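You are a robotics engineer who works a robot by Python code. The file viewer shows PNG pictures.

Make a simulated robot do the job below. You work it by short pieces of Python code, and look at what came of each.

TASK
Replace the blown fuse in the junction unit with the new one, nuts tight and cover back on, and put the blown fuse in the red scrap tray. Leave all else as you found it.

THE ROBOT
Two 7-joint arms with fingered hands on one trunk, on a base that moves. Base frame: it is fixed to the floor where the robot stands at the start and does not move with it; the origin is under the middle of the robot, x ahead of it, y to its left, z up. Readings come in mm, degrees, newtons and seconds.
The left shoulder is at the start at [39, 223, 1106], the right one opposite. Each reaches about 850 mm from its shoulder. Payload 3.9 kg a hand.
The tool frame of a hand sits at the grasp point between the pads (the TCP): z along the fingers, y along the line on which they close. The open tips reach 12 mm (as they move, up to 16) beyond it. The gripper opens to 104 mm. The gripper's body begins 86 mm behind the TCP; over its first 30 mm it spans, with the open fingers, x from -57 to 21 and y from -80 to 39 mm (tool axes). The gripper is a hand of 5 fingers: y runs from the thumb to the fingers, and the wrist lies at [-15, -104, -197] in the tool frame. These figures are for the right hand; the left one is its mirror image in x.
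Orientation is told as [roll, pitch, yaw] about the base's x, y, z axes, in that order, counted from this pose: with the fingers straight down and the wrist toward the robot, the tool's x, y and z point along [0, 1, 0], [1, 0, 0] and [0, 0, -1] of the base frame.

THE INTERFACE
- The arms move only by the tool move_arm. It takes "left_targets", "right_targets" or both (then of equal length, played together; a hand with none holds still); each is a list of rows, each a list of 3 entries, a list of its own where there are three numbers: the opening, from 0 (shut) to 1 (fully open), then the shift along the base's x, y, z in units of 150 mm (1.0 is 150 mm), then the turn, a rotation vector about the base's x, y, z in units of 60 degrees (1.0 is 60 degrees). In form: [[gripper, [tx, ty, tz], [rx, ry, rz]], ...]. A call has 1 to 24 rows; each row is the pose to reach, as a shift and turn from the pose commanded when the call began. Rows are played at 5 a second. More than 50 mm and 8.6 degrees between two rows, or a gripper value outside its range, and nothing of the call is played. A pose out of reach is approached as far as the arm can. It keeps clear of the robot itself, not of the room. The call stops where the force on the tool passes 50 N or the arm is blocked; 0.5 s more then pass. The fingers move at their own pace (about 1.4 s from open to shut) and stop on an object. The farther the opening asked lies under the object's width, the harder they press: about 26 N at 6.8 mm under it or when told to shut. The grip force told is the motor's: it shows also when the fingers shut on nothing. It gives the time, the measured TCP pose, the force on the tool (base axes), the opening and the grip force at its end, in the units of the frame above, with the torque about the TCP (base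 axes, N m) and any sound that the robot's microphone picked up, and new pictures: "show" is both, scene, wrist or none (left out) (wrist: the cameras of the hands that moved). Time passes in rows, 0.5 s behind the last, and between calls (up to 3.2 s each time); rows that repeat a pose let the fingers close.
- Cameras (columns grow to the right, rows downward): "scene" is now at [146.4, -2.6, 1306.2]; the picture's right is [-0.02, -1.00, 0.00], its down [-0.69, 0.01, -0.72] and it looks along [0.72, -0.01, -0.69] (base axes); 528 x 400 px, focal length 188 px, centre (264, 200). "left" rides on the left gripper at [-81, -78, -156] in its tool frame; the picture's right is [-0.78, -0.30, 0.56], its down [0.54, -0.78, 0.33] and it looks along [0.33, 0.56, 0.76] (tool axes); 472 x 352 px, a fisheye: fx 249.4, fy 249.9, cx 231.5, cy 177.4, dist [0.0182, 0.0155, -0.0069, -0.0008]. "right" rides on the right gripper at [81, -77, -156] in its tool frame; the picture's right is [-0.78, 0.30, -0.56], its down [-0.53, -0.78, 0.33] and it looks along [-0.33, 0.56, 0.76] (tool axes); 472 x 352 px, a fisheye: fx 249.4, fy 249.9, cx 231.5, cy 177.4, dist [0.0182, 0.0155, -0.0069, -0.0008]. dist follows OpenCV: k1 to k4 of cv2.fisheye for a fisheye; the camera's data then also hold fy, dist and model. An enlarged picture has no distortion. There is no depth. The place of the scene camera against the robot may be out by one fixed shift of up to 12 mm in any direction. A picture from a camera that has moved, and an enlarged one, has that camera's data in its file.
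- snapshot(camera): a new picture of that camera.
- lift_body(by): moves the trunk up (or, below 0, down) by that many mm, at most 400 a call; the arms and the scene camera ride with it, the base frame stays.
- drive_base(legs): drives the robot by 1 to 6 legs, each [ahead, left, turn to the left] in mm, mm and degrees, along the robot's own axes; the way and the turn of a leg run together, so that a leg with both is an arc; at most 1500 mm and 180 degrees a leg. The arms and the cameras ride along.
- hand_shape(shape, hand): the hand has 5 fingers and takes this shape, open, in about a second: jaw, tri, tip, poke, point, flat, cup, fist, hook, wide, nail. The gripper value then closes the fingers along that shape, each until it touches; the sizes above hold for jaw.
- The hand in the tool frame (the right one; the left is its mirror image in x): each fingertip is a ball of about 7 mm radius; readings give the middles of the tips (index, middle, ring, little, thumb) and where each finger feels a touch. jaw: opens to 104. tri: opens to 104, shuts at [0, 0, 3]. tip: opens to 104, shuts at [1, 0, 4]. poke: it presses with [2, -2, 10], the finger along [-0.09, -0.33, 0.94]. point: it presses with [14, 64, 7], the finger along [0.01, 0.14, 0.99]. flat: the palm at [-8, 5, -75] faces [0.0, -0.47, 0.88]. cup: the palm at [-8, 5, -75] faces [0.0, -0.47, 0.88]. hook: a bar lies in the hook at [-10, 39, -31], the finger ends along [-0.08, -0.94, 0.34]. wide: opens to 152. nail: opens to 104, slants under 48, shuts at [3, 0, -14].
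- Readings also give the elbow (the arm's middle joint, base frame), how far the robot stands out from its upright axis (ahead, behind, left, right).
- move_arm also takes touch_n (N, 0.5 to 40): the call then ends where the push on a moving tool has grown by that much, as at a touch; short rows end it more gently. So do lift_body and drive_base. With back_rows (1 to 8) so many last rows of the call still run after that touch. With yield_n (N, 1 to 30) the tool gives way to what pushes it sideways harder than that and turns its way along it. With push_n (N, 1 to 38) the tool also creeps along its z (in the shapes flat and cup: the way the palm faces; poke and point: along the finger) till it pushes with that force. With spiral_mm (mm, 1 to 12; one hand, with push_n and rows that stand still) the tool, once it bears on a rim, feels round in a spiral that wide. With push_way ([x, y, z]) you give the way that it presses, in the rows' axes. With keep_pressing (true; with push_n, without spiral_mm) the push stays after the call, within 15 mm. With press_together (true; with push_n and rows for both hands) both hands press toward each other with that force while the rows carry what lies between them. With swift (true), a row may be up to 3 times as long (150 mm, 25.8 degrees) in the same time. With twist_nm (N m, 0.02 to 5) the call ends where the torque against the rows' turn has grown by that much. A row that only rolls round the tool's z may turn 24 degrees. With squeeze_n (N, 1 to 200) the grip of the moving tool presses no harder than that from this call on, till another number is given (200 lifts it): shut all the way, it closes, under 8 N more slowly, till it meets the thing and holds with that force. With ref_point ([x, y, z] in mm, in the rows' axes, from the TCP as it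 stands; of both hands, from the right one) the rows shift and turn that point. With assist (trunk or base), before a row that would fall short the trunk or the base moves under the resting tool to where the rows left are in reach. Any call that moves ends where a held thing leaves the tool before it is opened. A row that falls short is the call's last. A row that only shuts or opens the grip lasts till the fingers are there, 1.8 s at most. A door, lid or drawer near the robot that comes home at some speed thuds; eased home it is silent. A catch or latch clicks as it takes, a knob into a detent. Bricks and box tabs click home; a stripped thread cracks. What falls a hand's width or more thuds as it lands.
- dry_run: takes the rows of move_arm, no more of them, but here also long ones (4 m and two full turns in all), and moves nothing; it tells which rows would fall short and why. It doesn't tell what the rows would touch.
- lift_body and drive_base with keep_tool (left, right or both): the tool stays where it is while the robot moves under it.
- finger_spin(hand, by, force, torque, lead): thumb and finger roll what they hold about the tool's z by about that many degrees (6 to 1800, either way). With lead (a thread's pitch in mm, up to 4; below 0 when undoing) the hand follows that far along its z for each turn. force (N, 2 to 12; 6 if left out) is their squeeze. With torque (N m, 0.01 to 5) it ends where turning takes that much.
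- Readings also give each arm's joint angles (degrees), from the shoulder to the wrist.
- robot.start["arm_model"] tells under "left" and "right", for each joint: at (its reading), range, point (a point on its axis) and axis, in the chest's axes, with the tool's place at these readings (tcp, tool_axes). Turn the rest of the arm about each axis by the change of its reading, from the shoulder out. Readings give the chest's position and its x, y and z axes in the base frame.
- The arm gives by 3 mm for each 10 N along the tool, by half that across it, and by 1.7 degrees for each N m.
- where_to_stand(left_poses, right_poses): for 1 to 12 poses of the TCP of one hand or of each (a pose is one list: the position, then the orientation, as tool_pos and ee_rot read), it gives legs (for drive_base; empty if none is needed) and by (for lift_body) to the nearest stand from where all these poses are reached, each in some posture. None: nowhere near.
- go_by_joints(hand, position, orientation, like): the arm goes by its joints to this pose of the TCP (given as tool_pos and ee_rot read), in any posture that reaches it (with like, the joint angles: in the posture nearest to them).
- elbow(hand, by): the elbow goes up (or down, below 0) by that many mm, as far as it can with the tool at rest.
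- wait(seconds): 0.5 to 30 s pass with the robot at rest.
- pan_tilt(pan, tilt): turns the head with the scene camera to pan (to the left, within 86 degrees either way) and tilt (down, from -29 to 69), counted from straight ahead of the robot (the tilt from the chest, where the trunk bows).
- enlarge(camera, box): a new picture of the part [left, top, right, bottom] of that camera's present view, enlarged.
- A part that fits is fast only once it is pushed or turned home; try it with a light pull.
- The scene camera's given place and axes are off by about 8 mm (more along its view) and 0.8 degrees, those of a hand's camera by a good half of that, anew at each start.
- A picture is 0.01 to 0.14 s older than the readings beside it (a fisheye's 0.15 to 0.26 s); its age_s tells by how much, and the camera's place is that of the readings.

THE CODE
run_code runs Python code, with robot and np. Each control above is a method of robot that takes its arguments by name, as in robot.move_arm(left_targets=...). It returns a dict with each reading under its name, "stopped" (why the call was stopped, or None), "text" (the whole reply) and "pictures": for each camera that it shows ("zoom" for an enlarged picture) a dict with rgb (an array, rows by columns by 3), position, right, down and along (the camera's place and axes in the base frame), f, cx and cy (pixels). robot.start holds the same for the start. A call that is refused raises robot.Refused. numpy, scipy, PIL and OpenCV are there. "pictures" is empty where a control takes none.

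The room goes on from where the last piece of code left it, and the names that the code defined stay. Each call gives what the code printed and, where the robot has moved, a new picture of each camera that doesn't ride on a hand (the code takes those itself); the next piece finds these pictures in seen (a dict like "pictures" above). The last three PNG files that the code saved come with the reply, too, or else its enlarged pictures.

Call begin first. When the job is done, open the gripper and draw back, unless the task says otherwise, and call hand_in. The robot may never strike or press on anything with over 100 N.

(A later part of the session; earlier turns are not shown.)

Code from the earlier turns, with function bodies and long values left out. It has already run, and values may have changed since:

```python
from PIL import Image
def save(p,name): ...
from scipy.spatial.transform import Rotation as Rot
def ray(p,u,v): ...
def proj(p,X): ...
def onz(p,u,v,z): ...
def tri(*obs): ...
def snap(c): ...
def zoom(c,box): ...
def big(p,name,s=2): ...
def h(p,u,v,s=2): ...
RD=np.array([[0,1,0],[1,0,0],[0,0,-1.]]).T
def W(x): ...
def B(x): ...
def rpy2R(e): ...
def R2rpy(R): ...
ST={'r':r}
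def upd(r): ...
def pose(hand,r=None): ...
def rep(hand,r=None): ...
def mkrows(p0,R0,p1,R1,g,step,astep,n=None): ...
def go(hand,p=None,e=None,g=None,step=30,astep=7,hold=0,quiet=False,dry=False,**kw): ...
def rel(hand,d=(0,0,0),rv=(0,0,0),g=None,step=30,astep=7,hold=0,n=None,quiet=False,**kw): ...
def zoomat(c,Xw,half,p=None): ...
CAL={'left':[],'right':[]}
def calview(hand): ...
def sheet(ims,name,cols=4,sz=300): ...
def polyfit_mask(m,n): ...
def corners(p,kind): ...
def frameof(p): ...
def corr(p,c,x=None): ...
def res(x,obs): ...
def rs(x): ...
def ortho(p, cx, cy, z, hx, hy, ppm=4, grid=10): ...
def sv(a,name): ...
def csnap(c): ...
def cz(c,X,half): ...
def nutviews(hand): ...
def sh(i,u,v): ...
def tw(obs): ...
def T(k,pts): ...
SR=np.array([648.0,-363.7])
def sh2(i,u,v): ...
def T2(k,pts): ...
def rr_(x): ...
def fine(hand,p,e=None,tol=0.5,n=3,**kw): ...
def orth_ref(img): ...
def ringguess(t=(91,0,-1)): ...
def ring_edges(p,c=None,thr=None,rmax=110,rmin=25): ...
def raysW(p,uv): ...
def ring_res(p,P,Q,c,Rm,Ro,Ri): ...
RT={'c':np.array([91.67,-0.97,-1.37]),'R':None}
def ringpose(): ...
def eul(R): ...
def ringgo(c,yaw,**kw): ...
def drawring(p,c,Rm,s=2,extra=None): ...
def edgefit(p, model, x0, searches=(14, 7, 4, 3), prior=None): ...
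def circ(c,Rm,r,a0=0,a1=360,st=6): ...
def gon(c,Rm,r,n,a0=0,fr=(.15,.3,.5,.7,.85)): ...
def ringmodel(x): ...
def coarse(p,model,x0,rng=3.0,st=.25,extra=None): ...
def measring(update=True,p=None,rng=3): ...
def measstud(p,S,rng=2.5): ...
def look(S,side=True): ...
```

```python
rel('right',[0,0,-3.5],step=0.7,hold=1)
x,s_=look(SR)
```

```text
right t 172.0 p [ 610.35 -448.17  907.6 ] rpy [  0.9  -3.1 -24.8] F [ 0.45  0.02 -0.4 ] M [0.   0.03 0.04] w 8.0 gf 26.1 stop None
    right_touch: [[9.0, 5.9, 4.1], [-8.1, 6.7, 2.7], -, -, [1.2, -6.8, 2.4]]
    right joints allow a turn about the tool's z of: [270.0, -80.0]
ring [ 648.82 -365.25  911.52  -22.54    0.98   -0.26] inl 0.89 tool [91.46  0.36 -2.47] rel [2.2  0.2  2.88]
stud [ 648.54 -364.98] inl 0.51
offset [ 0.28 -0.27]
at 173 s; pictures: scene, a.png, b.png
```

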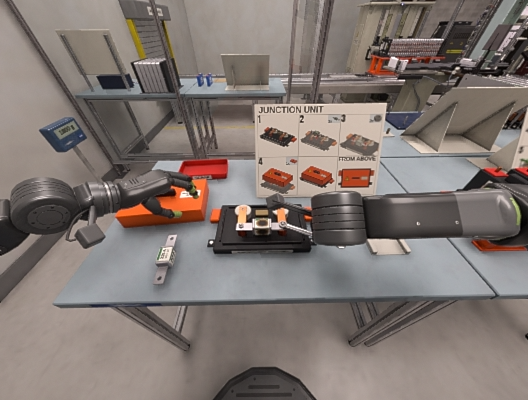

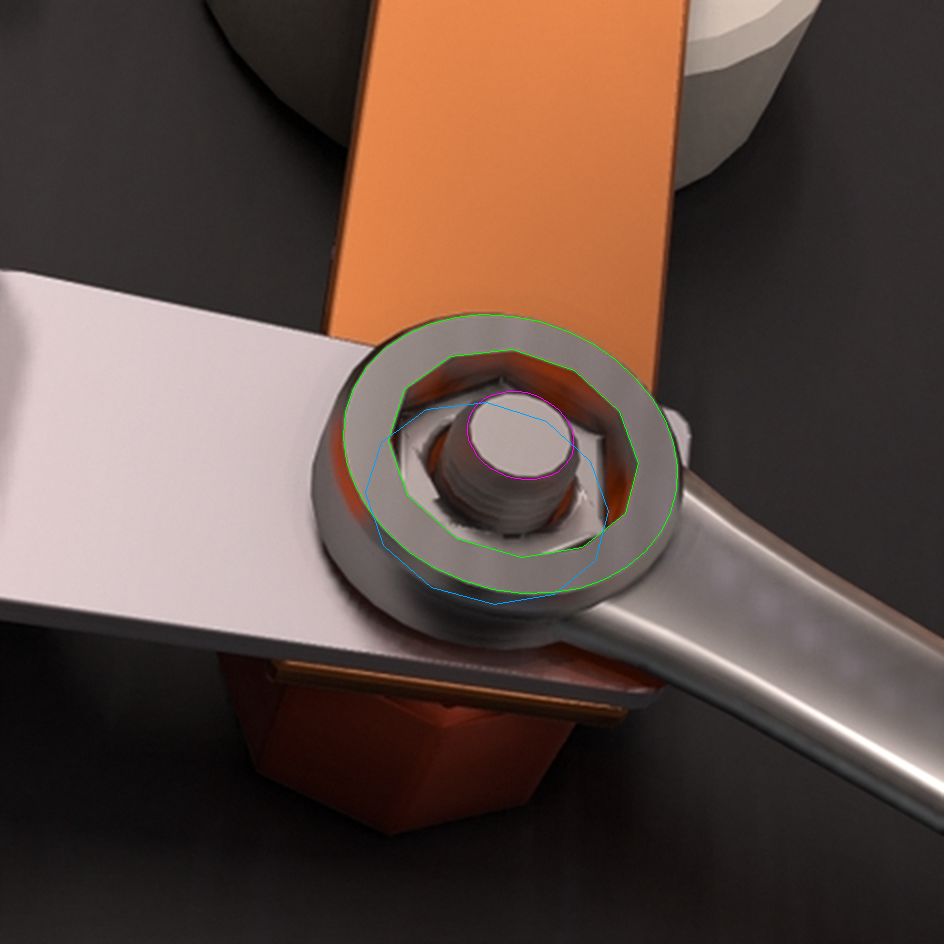

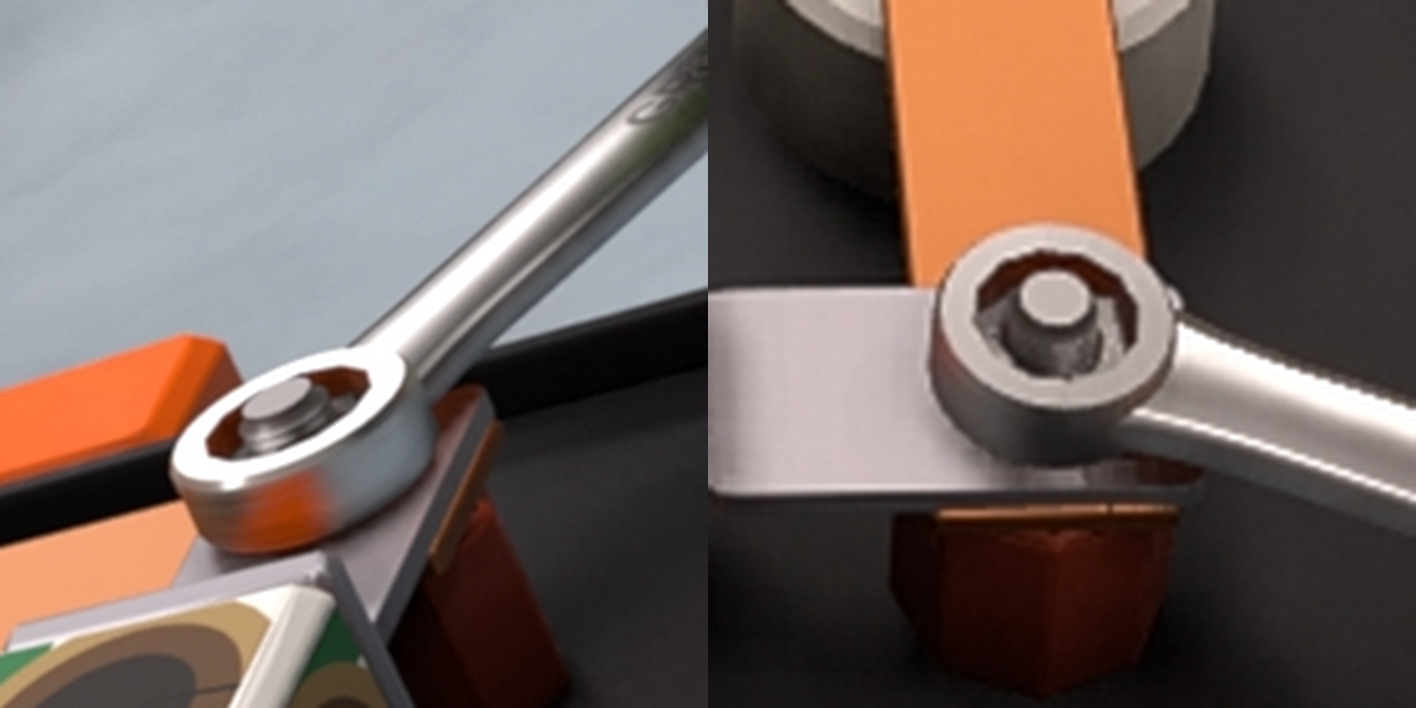

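```python
def torque(S,r=None):
    r=r or ST['r']; p,R=pose('right',r); F=W(r['right_wrist_force']); M=W(r['right_moment'])
    arm=(p-np.r_[S,p[2]])/1000; er=arm/np.linalg.norm(arm)
    return np.cross(arm,F)[2]+M[2], F@er, F[2]
def turn(S,deg,astep=1.0,hold=2,dz=0,dr=0,**kw):
    p,R=pose('right'); v=R@np.array([91.4,-0.3,0]); v[2]=0
    er=-v/np.linalg.norm(v)
    r=rel('right',np.array([0,0,dz])+dr*er,[0,0,deg],astep=astep,hold=hold,quiet=True,ref_point=B(v).tolist(),**kw)
    t,fr,fz=torque(S); p,R=pose('right')
    hs=[l for l in r['text'].split('\n') if 'heard' in l]
    print('yaw %.1f T %.2f Fr %.1f Fz %.1f'%(R2rpy(R)[2],t,fr,fz),'p',p,'w',r['right_grip_width'],r['right_grasp_force'],[r['right_fingertips'][i] for i in (0,1,4)],hs)
    return t,r
for i in range(6):
    t,r=turn(SR,2)
    if abs(t)>1.5 or r['stopped']: break
x,s_=look(SR)
```

```text
yaw -23.0 T -0.03 Fr -0.8 Fz -0.5 p [ 613.98 -448.39  907.3 ] w 8.0 25.7 [[10.0, 9.9, 3.5], [-7.9, 10.7, 3.3], [0.9, -12.0, 2.3]] []
yaw -21.2 T -0.12 Fr -0.3 Fz -0.1 p [ 617.87 -450.69  907.8 ] w 8.0 26.1 [[10.0, 9.9, 3.5], [-7.9, 10.7, 3.3], [0.9, -12.0, 2.3]] []
yaw -19.3 T -0.05 Fr -0.3 Fz -0.3 p [ 621.18 -451.64  907.6 ] w 8.0 26.3 [[10.0, 9.9, 3.5], [-7.9, 10.7, 3.3], [0.9, -12.0, 2.3]] []
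yaw -17.0 T -0.01 Fr -0.8 Fz -1.6 p [ 624.9  -451.89  907.2 ] w 8.0 26.1 [[10.0, 9.9, 3.5], [-7.9, 10.7, 3.3], [0.9, -12.0, 2.3]] []
yaw -15.1 T 0.01 Fr -1.5 Fz 0.4 p [ 627.38 -452.24  907.6 ] w 8.0 26.5 [[10.0, 9.9, 3.5], [-7.9, 10.7, 3.3], [0.9, -12.0, 2.3]] []
yaw -13.1 T 0.02 Fr -1.6 Fz -0.2 p [ 631.12 -452.95  906.9 ] w 8.0 25.7 [[10.0, 9.9, 3.5], [-7.9, 10.7, 3.3], [0.9, -12.0, 2.3]] []
ring [ 648.48 -363.52  910.82  -11.3     0.82    0.11] inl 0.97 tool [91.09 -3.16 -2.4 ] rel [ 1.76 -0.09  3.14]
stud [ 648.23 -363.43] inl 0.56
offset [ 0.25 -0.09]
at 179 s; pictures: scene, a.png, b.png
```

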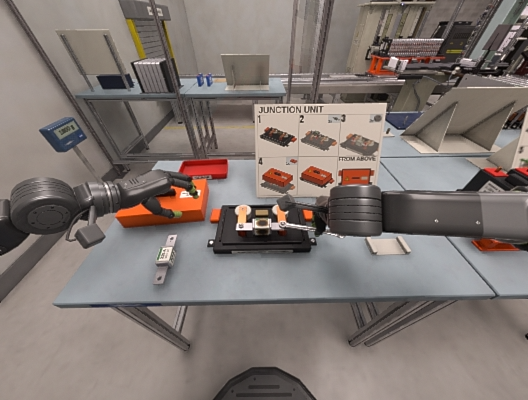

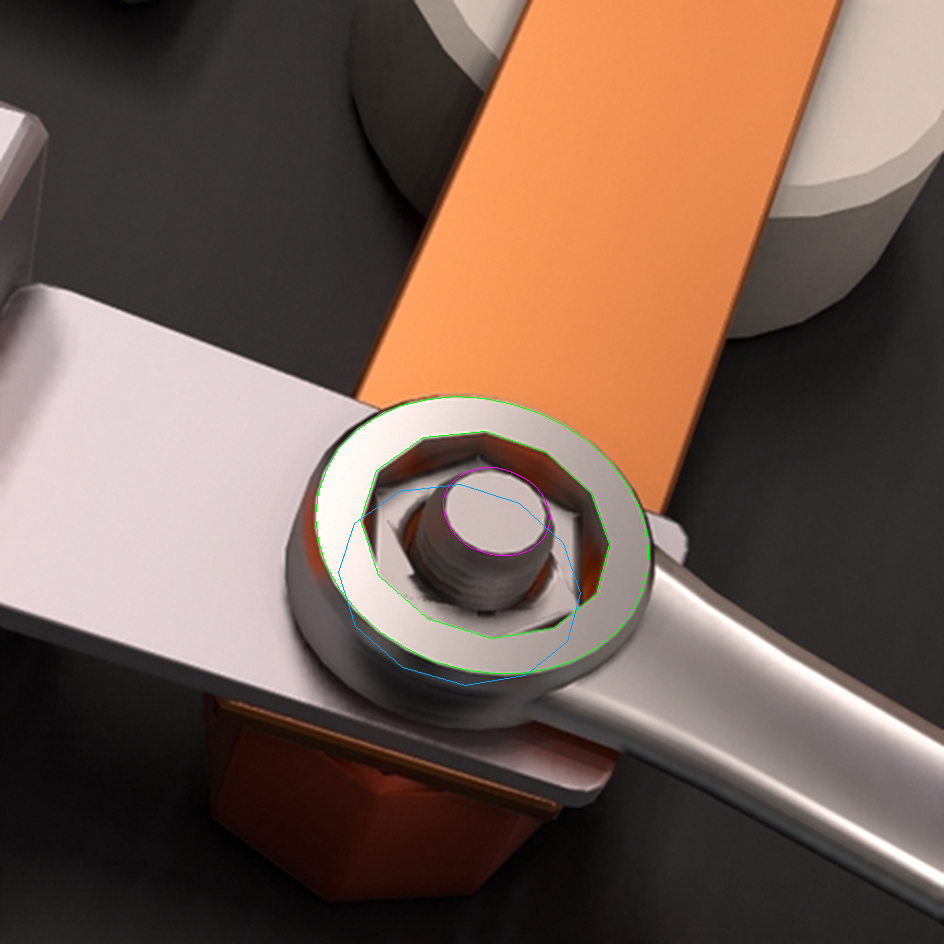

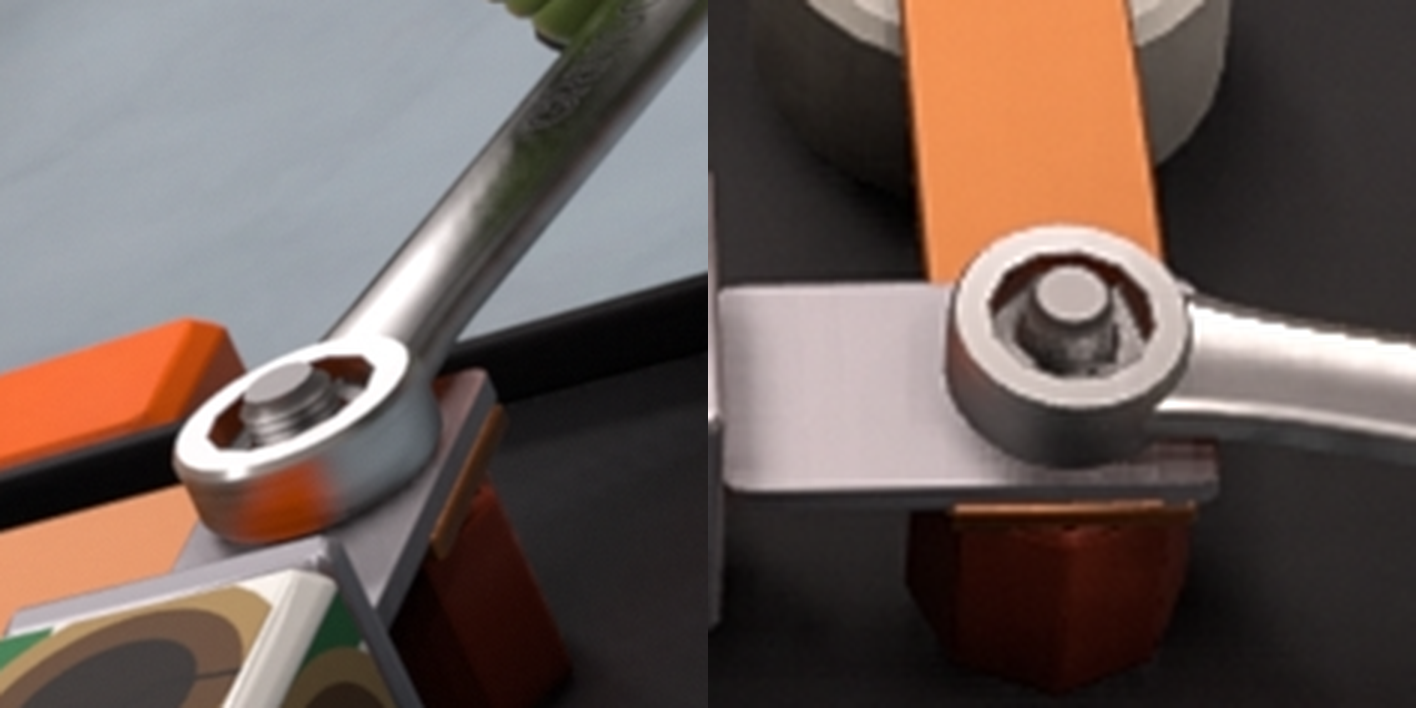

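```python
t,r=turn(SR,-8)
for i in range(8):
    t,r=turn(SR,-1)
    if abs(t)>0.8 or r['stopped']: break
x,s_=look(SR,side=False)
```

```text
yaw -21.0 T 0.03 Fr -0.5 Fz -1.6 p [ 617.25 -449.64  906.5 ] w 8.0 26.3 [[10.0, 9.9, 3.5], [-7.9, 10.7, 3.3], [0.9, -12.0, 2.3]] []
yaw -22.1 T 0.05 Fr 0.3 Fz -0.3 p [ 615.78 -449.75  908.2 ] w 8.0 26.3 [[10.0, 9.9, 3.5], [-7.9, 10.7, 3.3], [0.9, -12.0, 2.3]] []
yaw -23.1 T 0.07 Fr -0.4 Fz -0.6 p [ 615.28 -448.42  906.8 ] w 8.0 25.9 [[10.0, 9.9, 3.5], [-7.9, 10.7, 3.3], [0.9, -12.0, 2.3]] []
yaw -24.1 T -0.04 Fr 0.6 Fz -0.4 p [ 612.75 -448.93  908.6 ] w 8.0 26.0 [[10.0, 9.9, 3.5], [-7.9, 10.7, 3.3], [0.6, -11.6, 2.9]] []
yaw -25.1 T -0.01 Fr 0.3 Fz -0.3 p [ 611.21 -448.45  907.3 ] w 8.0 25.5 [[10.0, 9.9, 3.5], [-7.9, 10.7, 3.3], [0.9, -12.8, 2.0]] []
yaw -25.9 T 0.09 Fr 0.5 Fz -1.0 p [ 611.17 -447.56  907.5 ] w 8.0 26.3 [[10.0, 9.9, 3.5], [-7.9, 10.7, 3.3], [0.9, -12.8, 2.0]] []
yaw -26.9 T -0.02 Fr 1.0 Fz 0.2 p [ 608.25 -446.24  908.5 ] w 8.0 26.0 [[10.0, 9.9, 3.5], [-7.9, 10.7, 3.3], [0.9, -12.8, 2.0]] []
yaw -27.9 T 0.05 Fr 0.6 Fz -0.5 p [ 607.47 -445.56  907.7 ] w 8.0 26.0 [[10.0, 9.9, 3.5], [-7.9, 10.7, 3.3], [0.9, -12.8, 2.0]] []
yaw -29.0 T 0.08 Fr 0.1 Fz -1.3 p [ 605.79 -444.91  907.4 ] w 8.1 26.1 [[10.0, 9.9, 3.5], [-7.9, 10.7, 3.3], [0.9, -12.8, 2.0]] []
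ring [ 646.98 -364.77  911.01  -26.67    0.93   -0.15] inl 0.93 tool [90.11 -2.61 -2.6 ] rel [2.28 0.25 2.98]
stud [ 646.81 -364.65] inl 0.58
offset [ 0.17 -0.12]
at 187 s; pictures: scene, a.png
```

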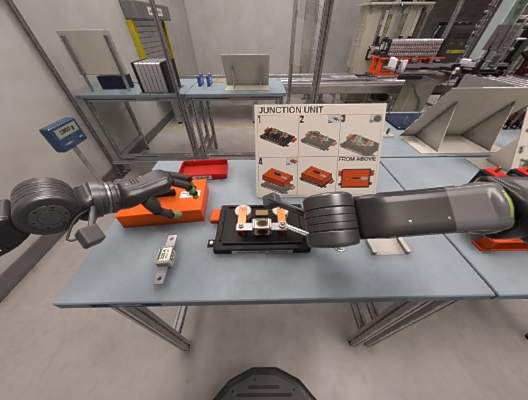

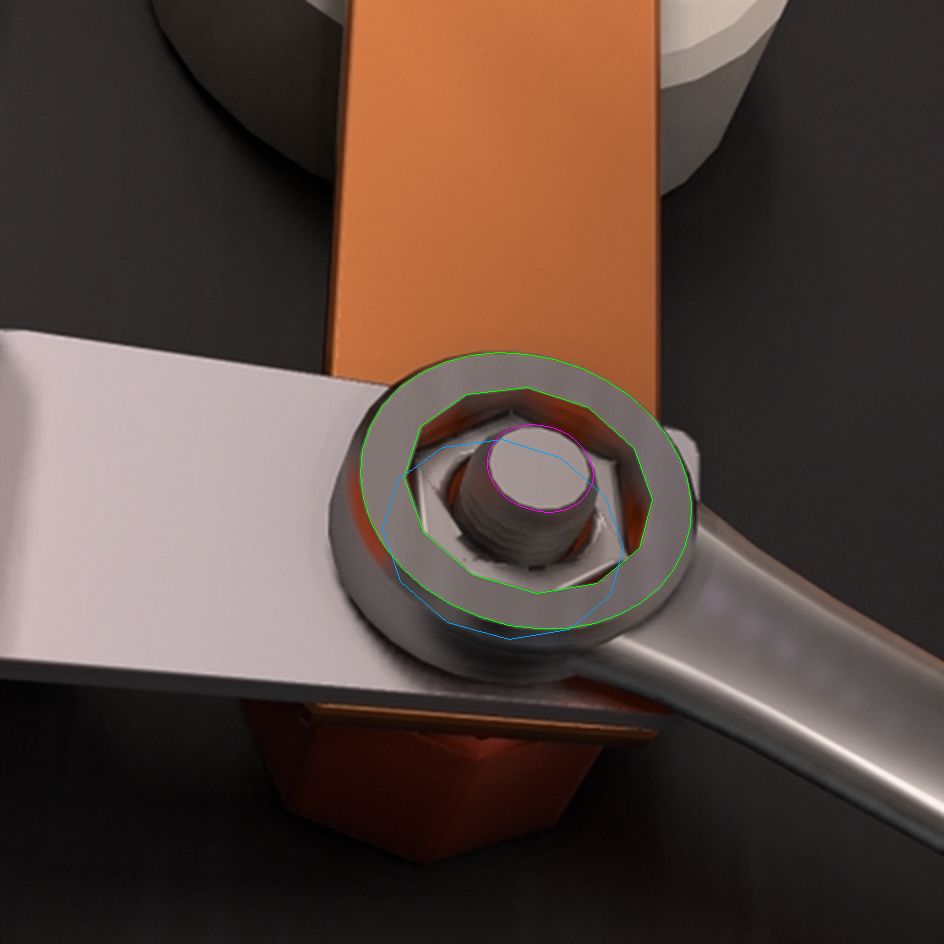

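```python
for i in range(8):
    t,r=turn(SR,-1.5)
    if abs(t)>0.7 or r['stopped']: break
x,s_=look(SR,side=False)
```

```text
yaw -30.6 T -0.02 Fr 1.2 Fz 0.2 p [ 605.14 -443.19  906.7 ] w 8.1 25.8 [[10.0, 9.9, 3.5], [-7.9, 10.7, 3.3], [0.9, -12.8, 2.0]] []
yaw -31.9 T 0.04 Fr 0.3 Fz -0.5 p [ 602.17 -442.95  907.6 ] w 8.1 26.1 [[10.0, 9.9, 3.5], [-7.9, 10.7, 3.3], [0.9, -12.8, 2.0]] []
yaw -33.3 T 0.08 Fr 0.4 Fz -1.0 p [ 599.39 -440.59  906.7 ] w 8.2 26.4 [[8.6, 9.6, 4.6], [-7.9, 11.6, 3.0], [0.9, -12.8, 2.0]] []
yaw -34.9 T 0.08 Fr 1.1 Fz -0.1 p [ 597.98 -439.84  907.3 ] w 8.3 25.4 [[8.6, 9.6, 4.6], [-7.9, 11.6, 3.0], [0.9, -12.8, 2.0]] []
yaw -36.3 T -0.03 Fr -2.8 Fz 0.0 p [ 594.34 -437.21  908.  ] w 9.7 26.2 [[0.6, 9.4, 3.2], [-10.7, 11.6, 2.5], [-0.7, -12.4, 2.7]] []
yaw -37.9 T 0.03 Fr -3.7 Fz 0.1 p [ 594.62 -436.58  908.4 ] w 8.7 26.3 [[6.8, 9.6, 3.0], [-10.7, 11.6, 2.5], [-1.2, -11.9, 3.7]] []
yaw -39.7 T 0.07 Fr -1.4 Fz -0.1 p [ 591.9  -434.36  908.4 ] w 8.7 25.6 [[6.8, 9.6, 3.0], [-10.7, 11.6, 2.5], [-1.2, -11.9, 3.7]] []
yaw -41.0 T 0.02 Fr -2.7 Fz -0.4 p [ 590.78 -433.42  907.3 ] w 8.7 25.8 [[6.8, 9.6, 3.0], [-10.7, 11.6, 2.5], [-1.9, -12.1, 2.0]] []
ring [ 648.33 -365.97  911.46  -38.33    0.99   -1.2 ] inl 0.92 tool [88.81 -0.62 -2.65] rel [2.61 0.14 1.94]
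stud [ 648.39 -365.9 ] inl 0.64
offset [-0.06 -0.07]
at 196 s; pictures: scene, a.png
```

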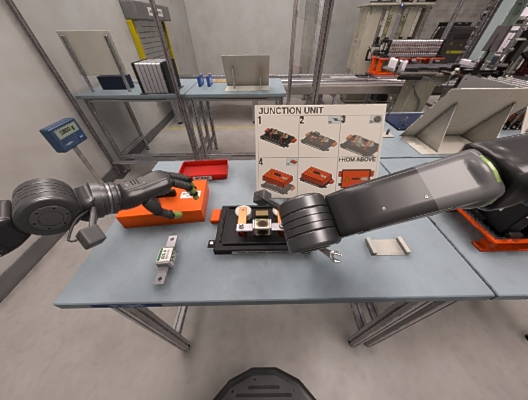

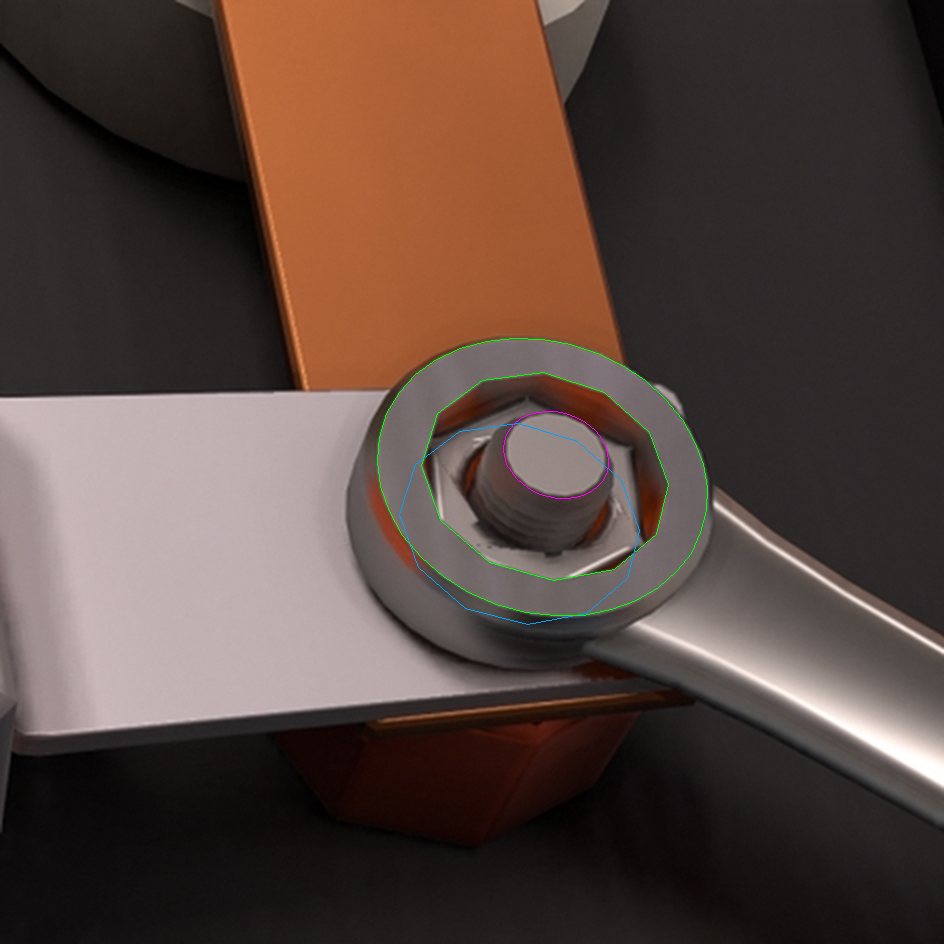

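```python
for i in range(8):
    t,r=turn(SR,-3,hold=3)
    if abs(t)>0.5 or r['stopped']: break
x,s_=look(SR,side=False)
```

```text
yaw -44.1 T -0.03 Fr -1.7 Fz -0.6 p [ 587.27 -429.3   906.4 ] w 8.7 25.9 [[6.8, 9.6, 3.0], [-10.7, 11.6, 2.5], [-1.9, -12.1, 2.0]] []
yaw -47.1 T 0.00 Fr -1.3 Fz -1.2 p [ 583.87 -428.32  907.9 ] w 8.7 25.6 [[6.8, 9.6, 3.0], [-10.7, 11.6, 2.5], [-1.9, -12.1, 2.0]] []
yaw -50.2 T 0.08 Fr -1.7 Fz -0.2 p [ 581.03 -422.21  907.6 ] w 8.7 25.5 [[6.8, 9.6, 3.0], [-10.7, 11.6, 2.5], [-1.9, -12.1, 2.0]] []
yaw -53.2 T 0.12 Fr -1.7 Fz 0.2 p [ 577.92 -420.59  907.8 ] w 8.7 26.4 [[6.8, 9.6, 3.0], [-10.7, 11.6, 2.5], [-1.9, -12.1, 2.0]] []
yaw -56.1 T 0.16 Fr -3.0 Fz 0.7 p [ 573.61 -416.77  907.4 ] w 8.8 25.7 [[6.8, 9.6, 3.0], [-10.7, 11.6, 2.5], [-1.9, -12.1, 2.0]] []
yaw -59.4 T 0.09 Fr 0.1 Fz -0.2 p [ 573.01 -412.77  908.3 ] w 8.5 26.4 [[10.7, 9.6, 3.3], [-10.4, 12.0, 3.6], [-1.9, -12.1, 2.0]] []
yaw -61.9 T 0.06 Fr -3.3 Fz -0.1 p [ 570.49 -409.11  908.4 ] w 8.9 26.0 [[7.3, 11.8, 4.4], [-10.4, 12.0, 3.6], [-1.9, -12.1, 2.0]] []
yaw -65.0 T 0.16 Fr -1.7 Fz -0.6 p [ 567.9  -403.66  907.8 ] w 8.9 25.3 [[7.3, 11.8, 4.4], [-10.4, 12.0, 3.6], [-1.9, -12.1, 2.0]] []
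ring [ 647.97 -365.06  912.12  -63.34    0.8    -0.15] inl 0.95 tool [88.94 -0.9  -2.98] rel [ 1.61 -0.01  3.08]
stud [ 648.28 -365.42] inl 0.60
offset [-0.31  0.36]
at 209 s; pictures: scene, a.png
```

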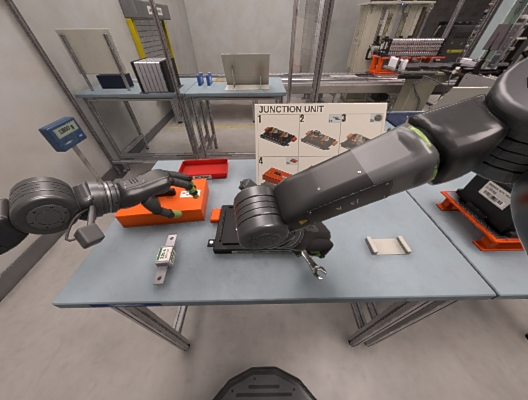

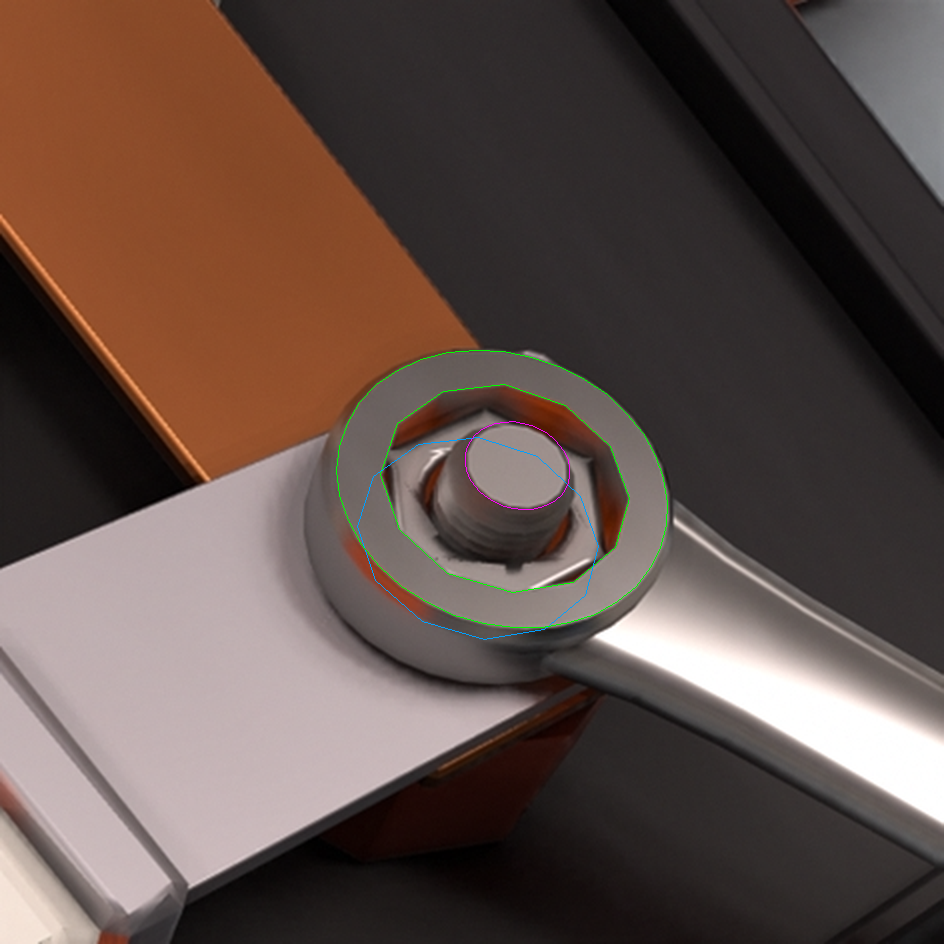

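```python
for i in range(7):
    t,r=turn(SR,-4,hold=4)
    if abs(t)>0.5 or r['stopped']: break
x,s_=look(SR,side=False); print(ST['r']['right_joint angles'])
```

```text
yaw -69.0 T 0.10 Fr -1.7 Fz 0.8 p [ 565.45 -397.18  908.8 ] w 8.9 26.7 [[7.3, 11.8, 4.4], [-10.4, 12.0, 3.6], [-1.9, -12.1, 2.0]] []
yaw -72.9 T 0.16 Fr -1.1 Fz -0.2 p [ 562.73 -391.78  907.2 ] w 8.9 25.6 [[7.3, 11.8, 4.4], [-10.4, 12.0, 3.6], [-1.9, -12.1, 2.0]] []
yaw -77.2 T 0.17 Fr 0.5 Fz -0.5 p [ 561.35 -385.12  908.8 ] w 8.9 25.8 [[7.3, 11.8, 4.4], [-10.4, 12.0, 3.6], [-1.9, -12.1, 2.0]] []
yaw -81.3 T 0.11 Fr 0.1 Fz 0.2 p [ 560.27 -379.26  907.6 ] w 8.9 25.6 [[7.3, 11.8, 4.4], [-10.4, 12.0, 3.6], [-1.9, -12.1, 2.0]] []
yaw -85.0 T 0.13 Fr -1.1 Fz 0.8 p [ 559.73 -372.43  908.4 ] w 8.9 26.0 [[7.3, 11.8, 4.4], [-10.4, 12.0, 3.6], [-1.9, -12.1, 2.0]] []
yaw -89.2 T 0.18 Fr 0.2 Fz 1.5 p [ 558.15 -366.45  906.2 ] w 8.9 26.3 [[7.3, 11.8, 4.4], [-10.4, 12.0, 3.6], [-1.9, -12.1, 2.0]] []
yaw -93.0 T 0.17 Fr 1.7 Fz 0.7 p [ 558.38 -360.85  908.1 ] w 8.9 25.8 [[7.3, 11.8, 4.4], [-10.4, 12.0, 3.6], [-1.9, -12.1, 2.0]] []
ring [ 647.35 -365.76  911.52  -91.9     0.39    0.28] inl 0.94 tool [89.19  0.34 -2.  ] rel [ 1.07 -0.45  3.4 ]
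stud [ 647.53 -365.93] inl 0.56
offset [-0.18  0.17]
[117.2, 1.3, -115.4, 97.9, -70.5, 104.1, 0.1]
at 221 s; pictures: scene, a.png
```

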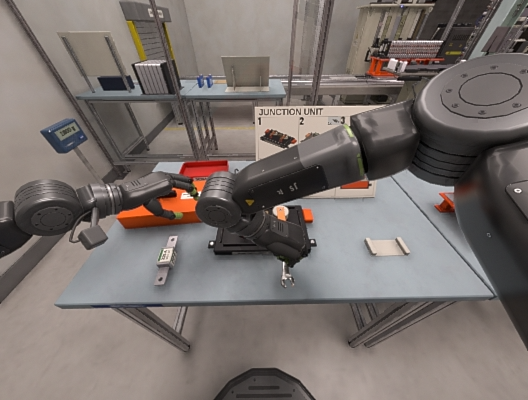

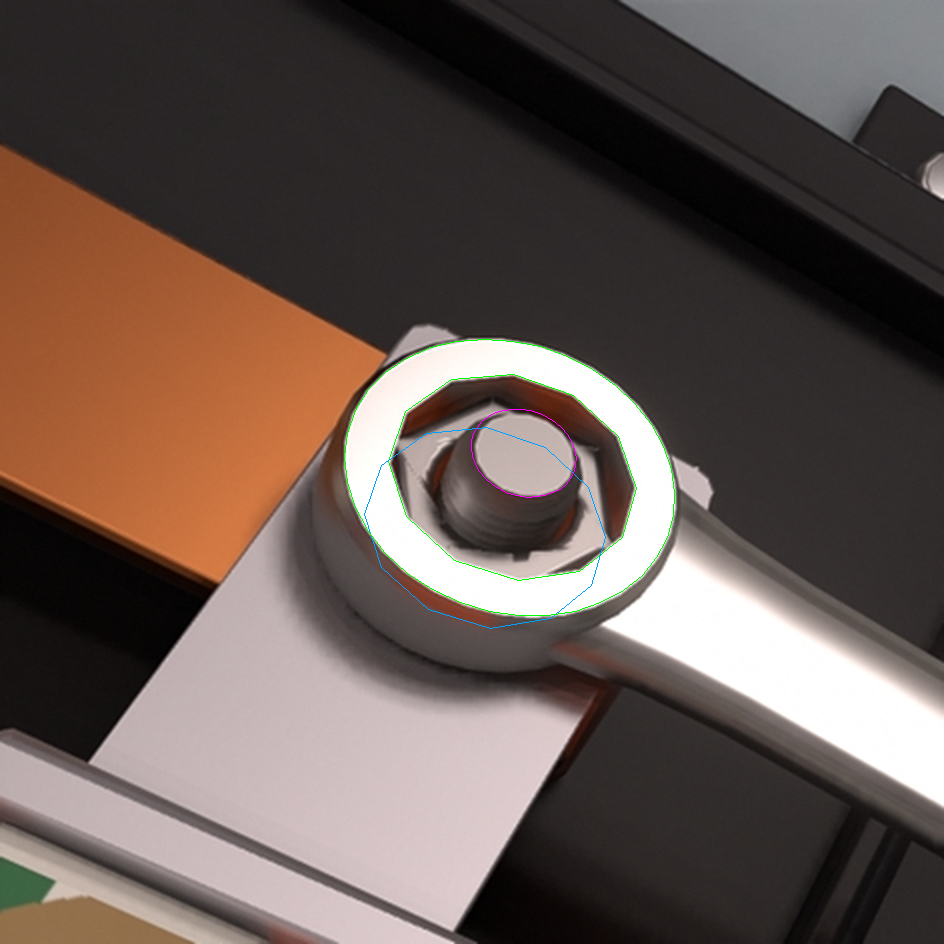

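```python
for i in range(11):
    t,r=turn(SR,10,astep=2,hold=5)
    if abs(t)>0.8 or r['stopped']: break
x,s_=look(SR,side=False); print(ST['r']['right_joint angles'])
```

```text
yaw -83.2 T -0.07 Fr 0.9 Fz -0.2 p [ 559.16 -374.92  906.9 ] w 8.9 26.2 [[7.3, 11.8, 4.4], [-11.4, 11.1, 3.2], [-1.9, -12.1, 2.0]] []
yaw -73.0 T -0.19 Fr -0.7 Fz 0.7 p [ 562.23 -391.44  907.1 ] w 8.4 26.1 [[6.8, 10.0, 4.1], [-11.4, 11.1, 3.2], [-1.9, -12.1, 2.0]] []
yaw -63.2 T 0.02 Fr -1.5 Fz -0.3 p [ 569.74 -404.93  908.5 ] w 8.3 26.5 [[6.8, 10.0, 4.1], [-11.4, 11.1, 3.2], [-1.9, -12.1, 2.0]] []
yaw -53.3 T -0.03 Fr -2.0 Fz -0.9 p [ 578.39 -418.82  908.1 ] w 8.1 26.2 [[6.8, 10.0, 4.1], [-9.5, 10.8, 2.7], [-0.6, -12.2, 1.7]] []
yaw -43.1 T -0.03 Fr -4.5 Fz -0.4 p [ 588.15 -431.24  906.9 ] w 8.1 25.8 [[6.8, 10.0, 4.1], [-9.5, 10.8, 2.7], [-0.6, -12.2, 1.7]] []
yaw -33.2 T -0.05 Fr -3.6 Fz -0.3 p [ 599.52 -440.32  908.1 ] w 8.1 25.7 [[6.8, 10.0, 4.1], [-9.5, 10.8, 2.7], [-0.6, -12.2, 1.7]] []
yaw -23.1 T -0.08 Fr -2.1 Fz 0.0 p [ 613.75 -448.17  906.6 ] w 8.0 25.8 [[11.5, 9.4, 4.1], [-10.1, 10.4, 2.6], [-0.4, -12.4, 2.0]] []
yaw -13.2 T 0.00 Fr -3.8 Fz -1.2 p [ 628.62 -454.12  907.8 ] w 8.6 26.0 [[7.9, 10.1, 4.3], [-10.1, 10.4, 2.6], [-0.4, -12.4, 2.0]] []
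yaw -3.0 T -0.04 Fr -4.2 Fz 0.0 p [ 644.28 -454.17  908.4 ] w 7.8 25.8 [[6.6, 9.5, 4.0], [-9.0, 11.3, 3.4], [-0.8, -11.5, 2.9]] []
yaw 7.1 T -0.10 Fr -5.0 Fz -0.3 p [ 660.68 -453.34  907.2 ] w 7.5 26.2 [[7.2, 10.0, 4.1], [-9.0, 11.3, 3.4], [-0.8, -11.5, 2.9]] []
yaw 17.0 T 0.10 Fr -5.2 Fz -1.0 p [ 675.61 -449.44  907.9 ] w 7.8 25.9 [[7.2, 10.0, 4.1], [-9.7, 10.2, 2.7], [-1.1, -11.9, 2.0]] []
ring [ 648.64 -363.09  911.89   18.46    0.84    0.11] inl 0.94 tool [90.52 -0.32 -2.43] rel [ 1.41 -0.08  3.34]
stud [ 648.74 -362.75] inl 0.67
offset [-0.1  -0.34]
[122.5, 44.1, -125.7, 116.3, -120.1, 44.8, -108.7]
at 245 s; pictures: scene, a.png
```

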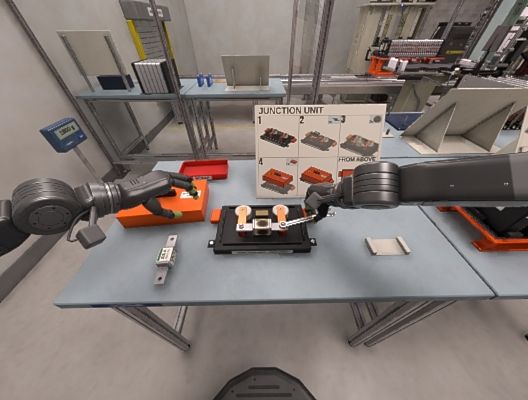

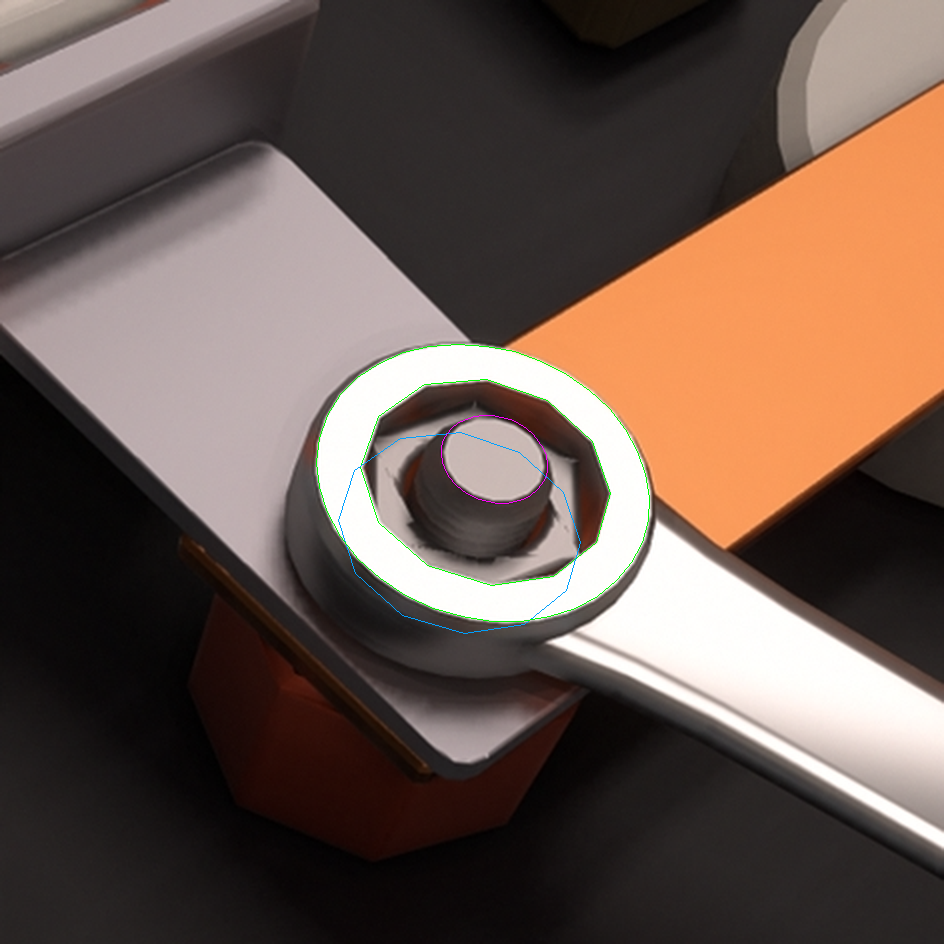

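```python
t,r=turn(SR,-3,dr=-1.2,hold=4)
rel('right',[0,0,14],step=1,touch_n=4)
upd(robot.wait(seconds=0.5)); p,x=measring(rng=4)
c,Rm=ringpose(); sv(drawring(p,c,Rm,2),'a.png')
```

```text
yaw 13.9 T -0.04 Fr -2.3 Fz -0.3 p [ 671.5  -450.99  908.  ] w 7.8 26.0 [[7.2, 10.0, 4.1], [-9.7, 10.2, 2.7], [-1.1, -11.9, 2.0]] []
right t 249.8 p [ 670.54 -451.43  920.6 ] rpy [ 1.2 -2.9 14.1] F [-0.62  4.45 -2.4 ] M [-0.03 -0.02 -0.02] w 7.8 gf 26.3 stop None
    right_touch: [[7.0, 6.2, 4.1], [-9.3, 7.1, 2.5], -, -, [-1.0, -6.6, 3.0]]
    right joints allow a turn about the tool's z of: [320.0, -30.0]
ring [ 641.82 -366.25  929.27   18.44   15.23    3.7 ] inl 0.78 tool [89.78 -6.66 -7.04] rel [ 3.53 14.23  6.78]
at 250 s; pictures: scene, a.png
```

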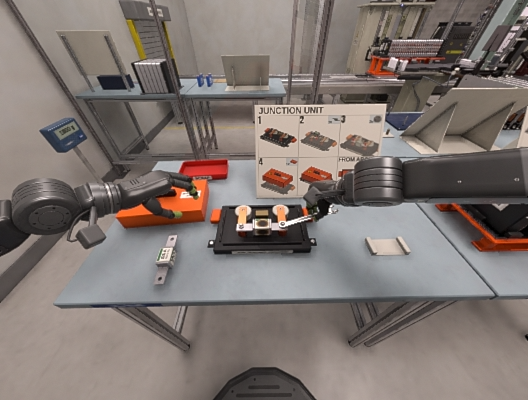

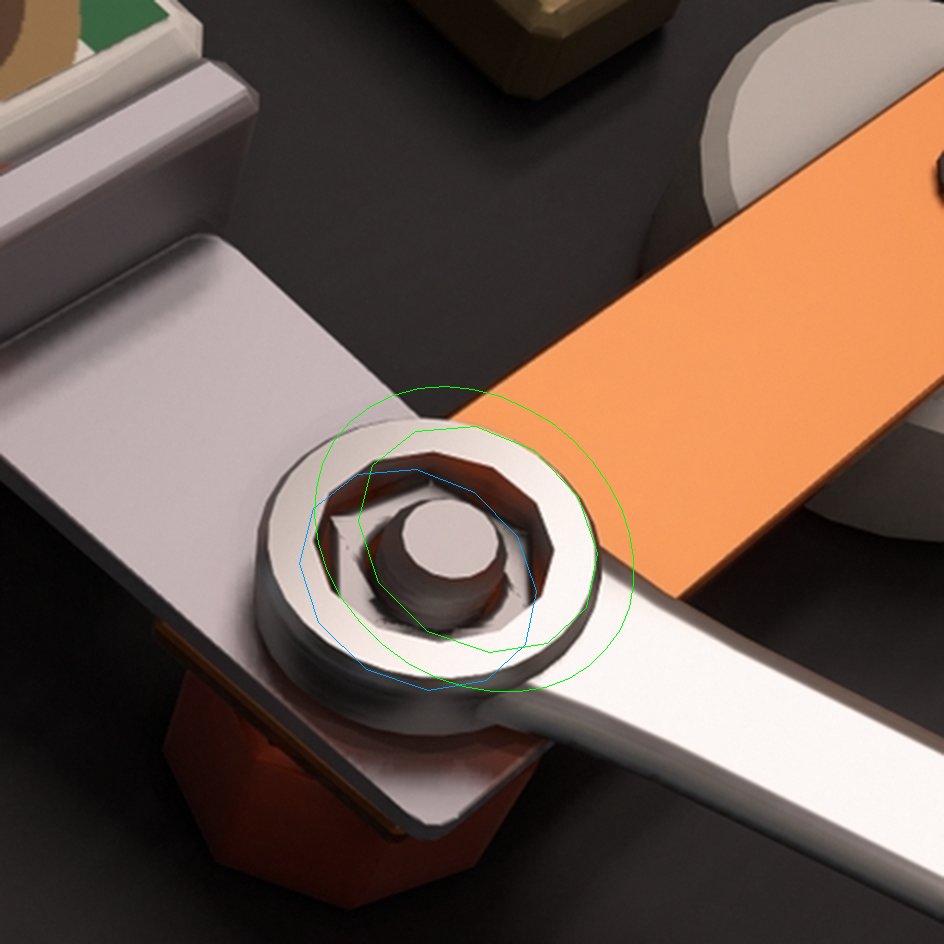

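```python
rel('right',[0,0,-13],step=1.5,hold=2,quiet=True)
def meanF(hand='right',s=1.5):
    r=upd(robot.wait(seconds=s)); return W(r[hand+'_wrist_force']),W(r[hand+'_moment'])
for i in range(4):
    F,M=meanF(); t,fr,fz=torque(SR); print(F,M,'Fr',fr)
    if abs(fr)<0.5: break
    turn(SR,0.01,dr=np.clip(fr*0.4,-1,1))
RT['c']=np.array([90.3,-0.5,-2.4]); RT['R']=RD.T@Rot.from_euler('ZXY',[1.4,-.1,3.3],degrees=True).as_matrix()
x,s_=look(SR,side=False)
```

```text
[-0.56  3.87 -0.8 ] [ 0.04 -0.01 -0.04] Fr -3.876875192487622
yaw 14.1 T 0.07 Fr -3.4 Fz -0.3 p [ 672.14 -450.07  907.6 ] w 8.7 25.8 [[7.8, 10.9, 4.0], [-10.2, 10.6, 3.2], [-2.2, -12.1, 2.4]] []
[ 0.    2.19 -0.7 ] [ 0.02  0.02 -0.01] Fr -2.1119031524787166
yaw 14.1 T 0.02 Fr 0.1 Fz -1.0 p [ 671.51 -451.21  908.1 ] w 8.6 25.9 [[7.9, 9.7, 4.4], [-7.5, 11.0, 2.5], [-1.1, -12.1, 2.0]] []
[ 1.43  0.01 -0.6 ] [ 0.01  0.03 -0.04] Fr 0.360673273093874
ring [ 649.15 -362.6   911.96   16.2     0.73   -0.32] inl 0.96 tool [91.95  0.12 -1.83] rel [ 2.05 -0.36  2.92]
stud [ 649.6  -362.18] inl 0.62
offset [-0.44 -0.42]
at 259 s; pictures: scene, a.png
```

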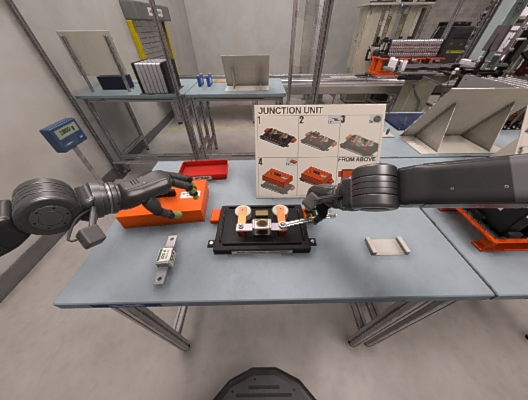

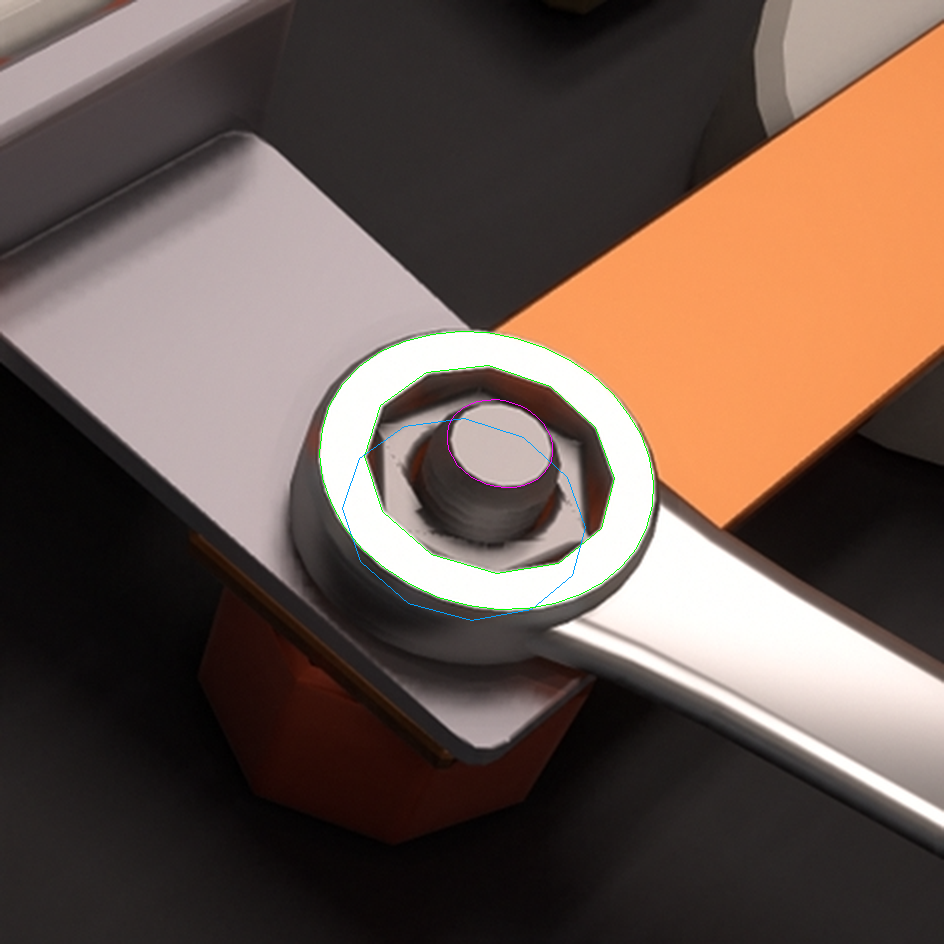

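```python
rel('right',[0,0,5],step=1,hold=2)
p,x=measring(update=False)
rel('right',[0,0,8],step=1,hold=2)
upd(robot.wait(seconds=0.5)); p,x=measring(update=False,rng=4)
sv(drawring(p,x[:3],Rot.from_euler('ZXY',x[3:6],degrees=True).as_matrix(),2),'a.png')
```

```text
right t 260.5 p [ 671.14 -450.83  913.5 ] rpy [ 1.2 -3.2 14.1] F [ 0.58 -1.14 -1.4 ] M [-0.   -0.05 -0.03] w 7.5 gf 25.5 stop None
    right_touch: [[9.3, 6.7, 4.0], [-8.6, 7.0, 3.0], -, -, [-0.4, -7.4, 2.9]]
    right joints allow a turn about the tool's z of: [320.0, -20.0]
ring [ 647.73 -362.72  911.39   15.89   -2.01   -0.35] inl 0.96 tool [91.09 -1.36  3.94] rel [ 1.9  -3.1   2.89]
right t 262.6 p [ 671.4 -450.5  920.7] rpy [ 1.2 -3.  14.2] F [-0.86  1.49 -1.3 ] M [-0.05 -0.01  0.03] w 7.8 gf 26.0 stop None
    right_touch: [[8.9, 6.1, 3.7], [-11.9, 6.7, 2.5], -, -, [0.5, -7.0, 3.3]]
    right joints allow a turn about the tool's z of: [320.0, -30.0]
ring [ 643.19 -366.24  928.82   16.73   14.32    2.91] inl 0.72 tool [88.75 -6.38 -6.61] rel [ 1.75 13.23  6.04]
at 263 s; pictures: scene, a.png
```

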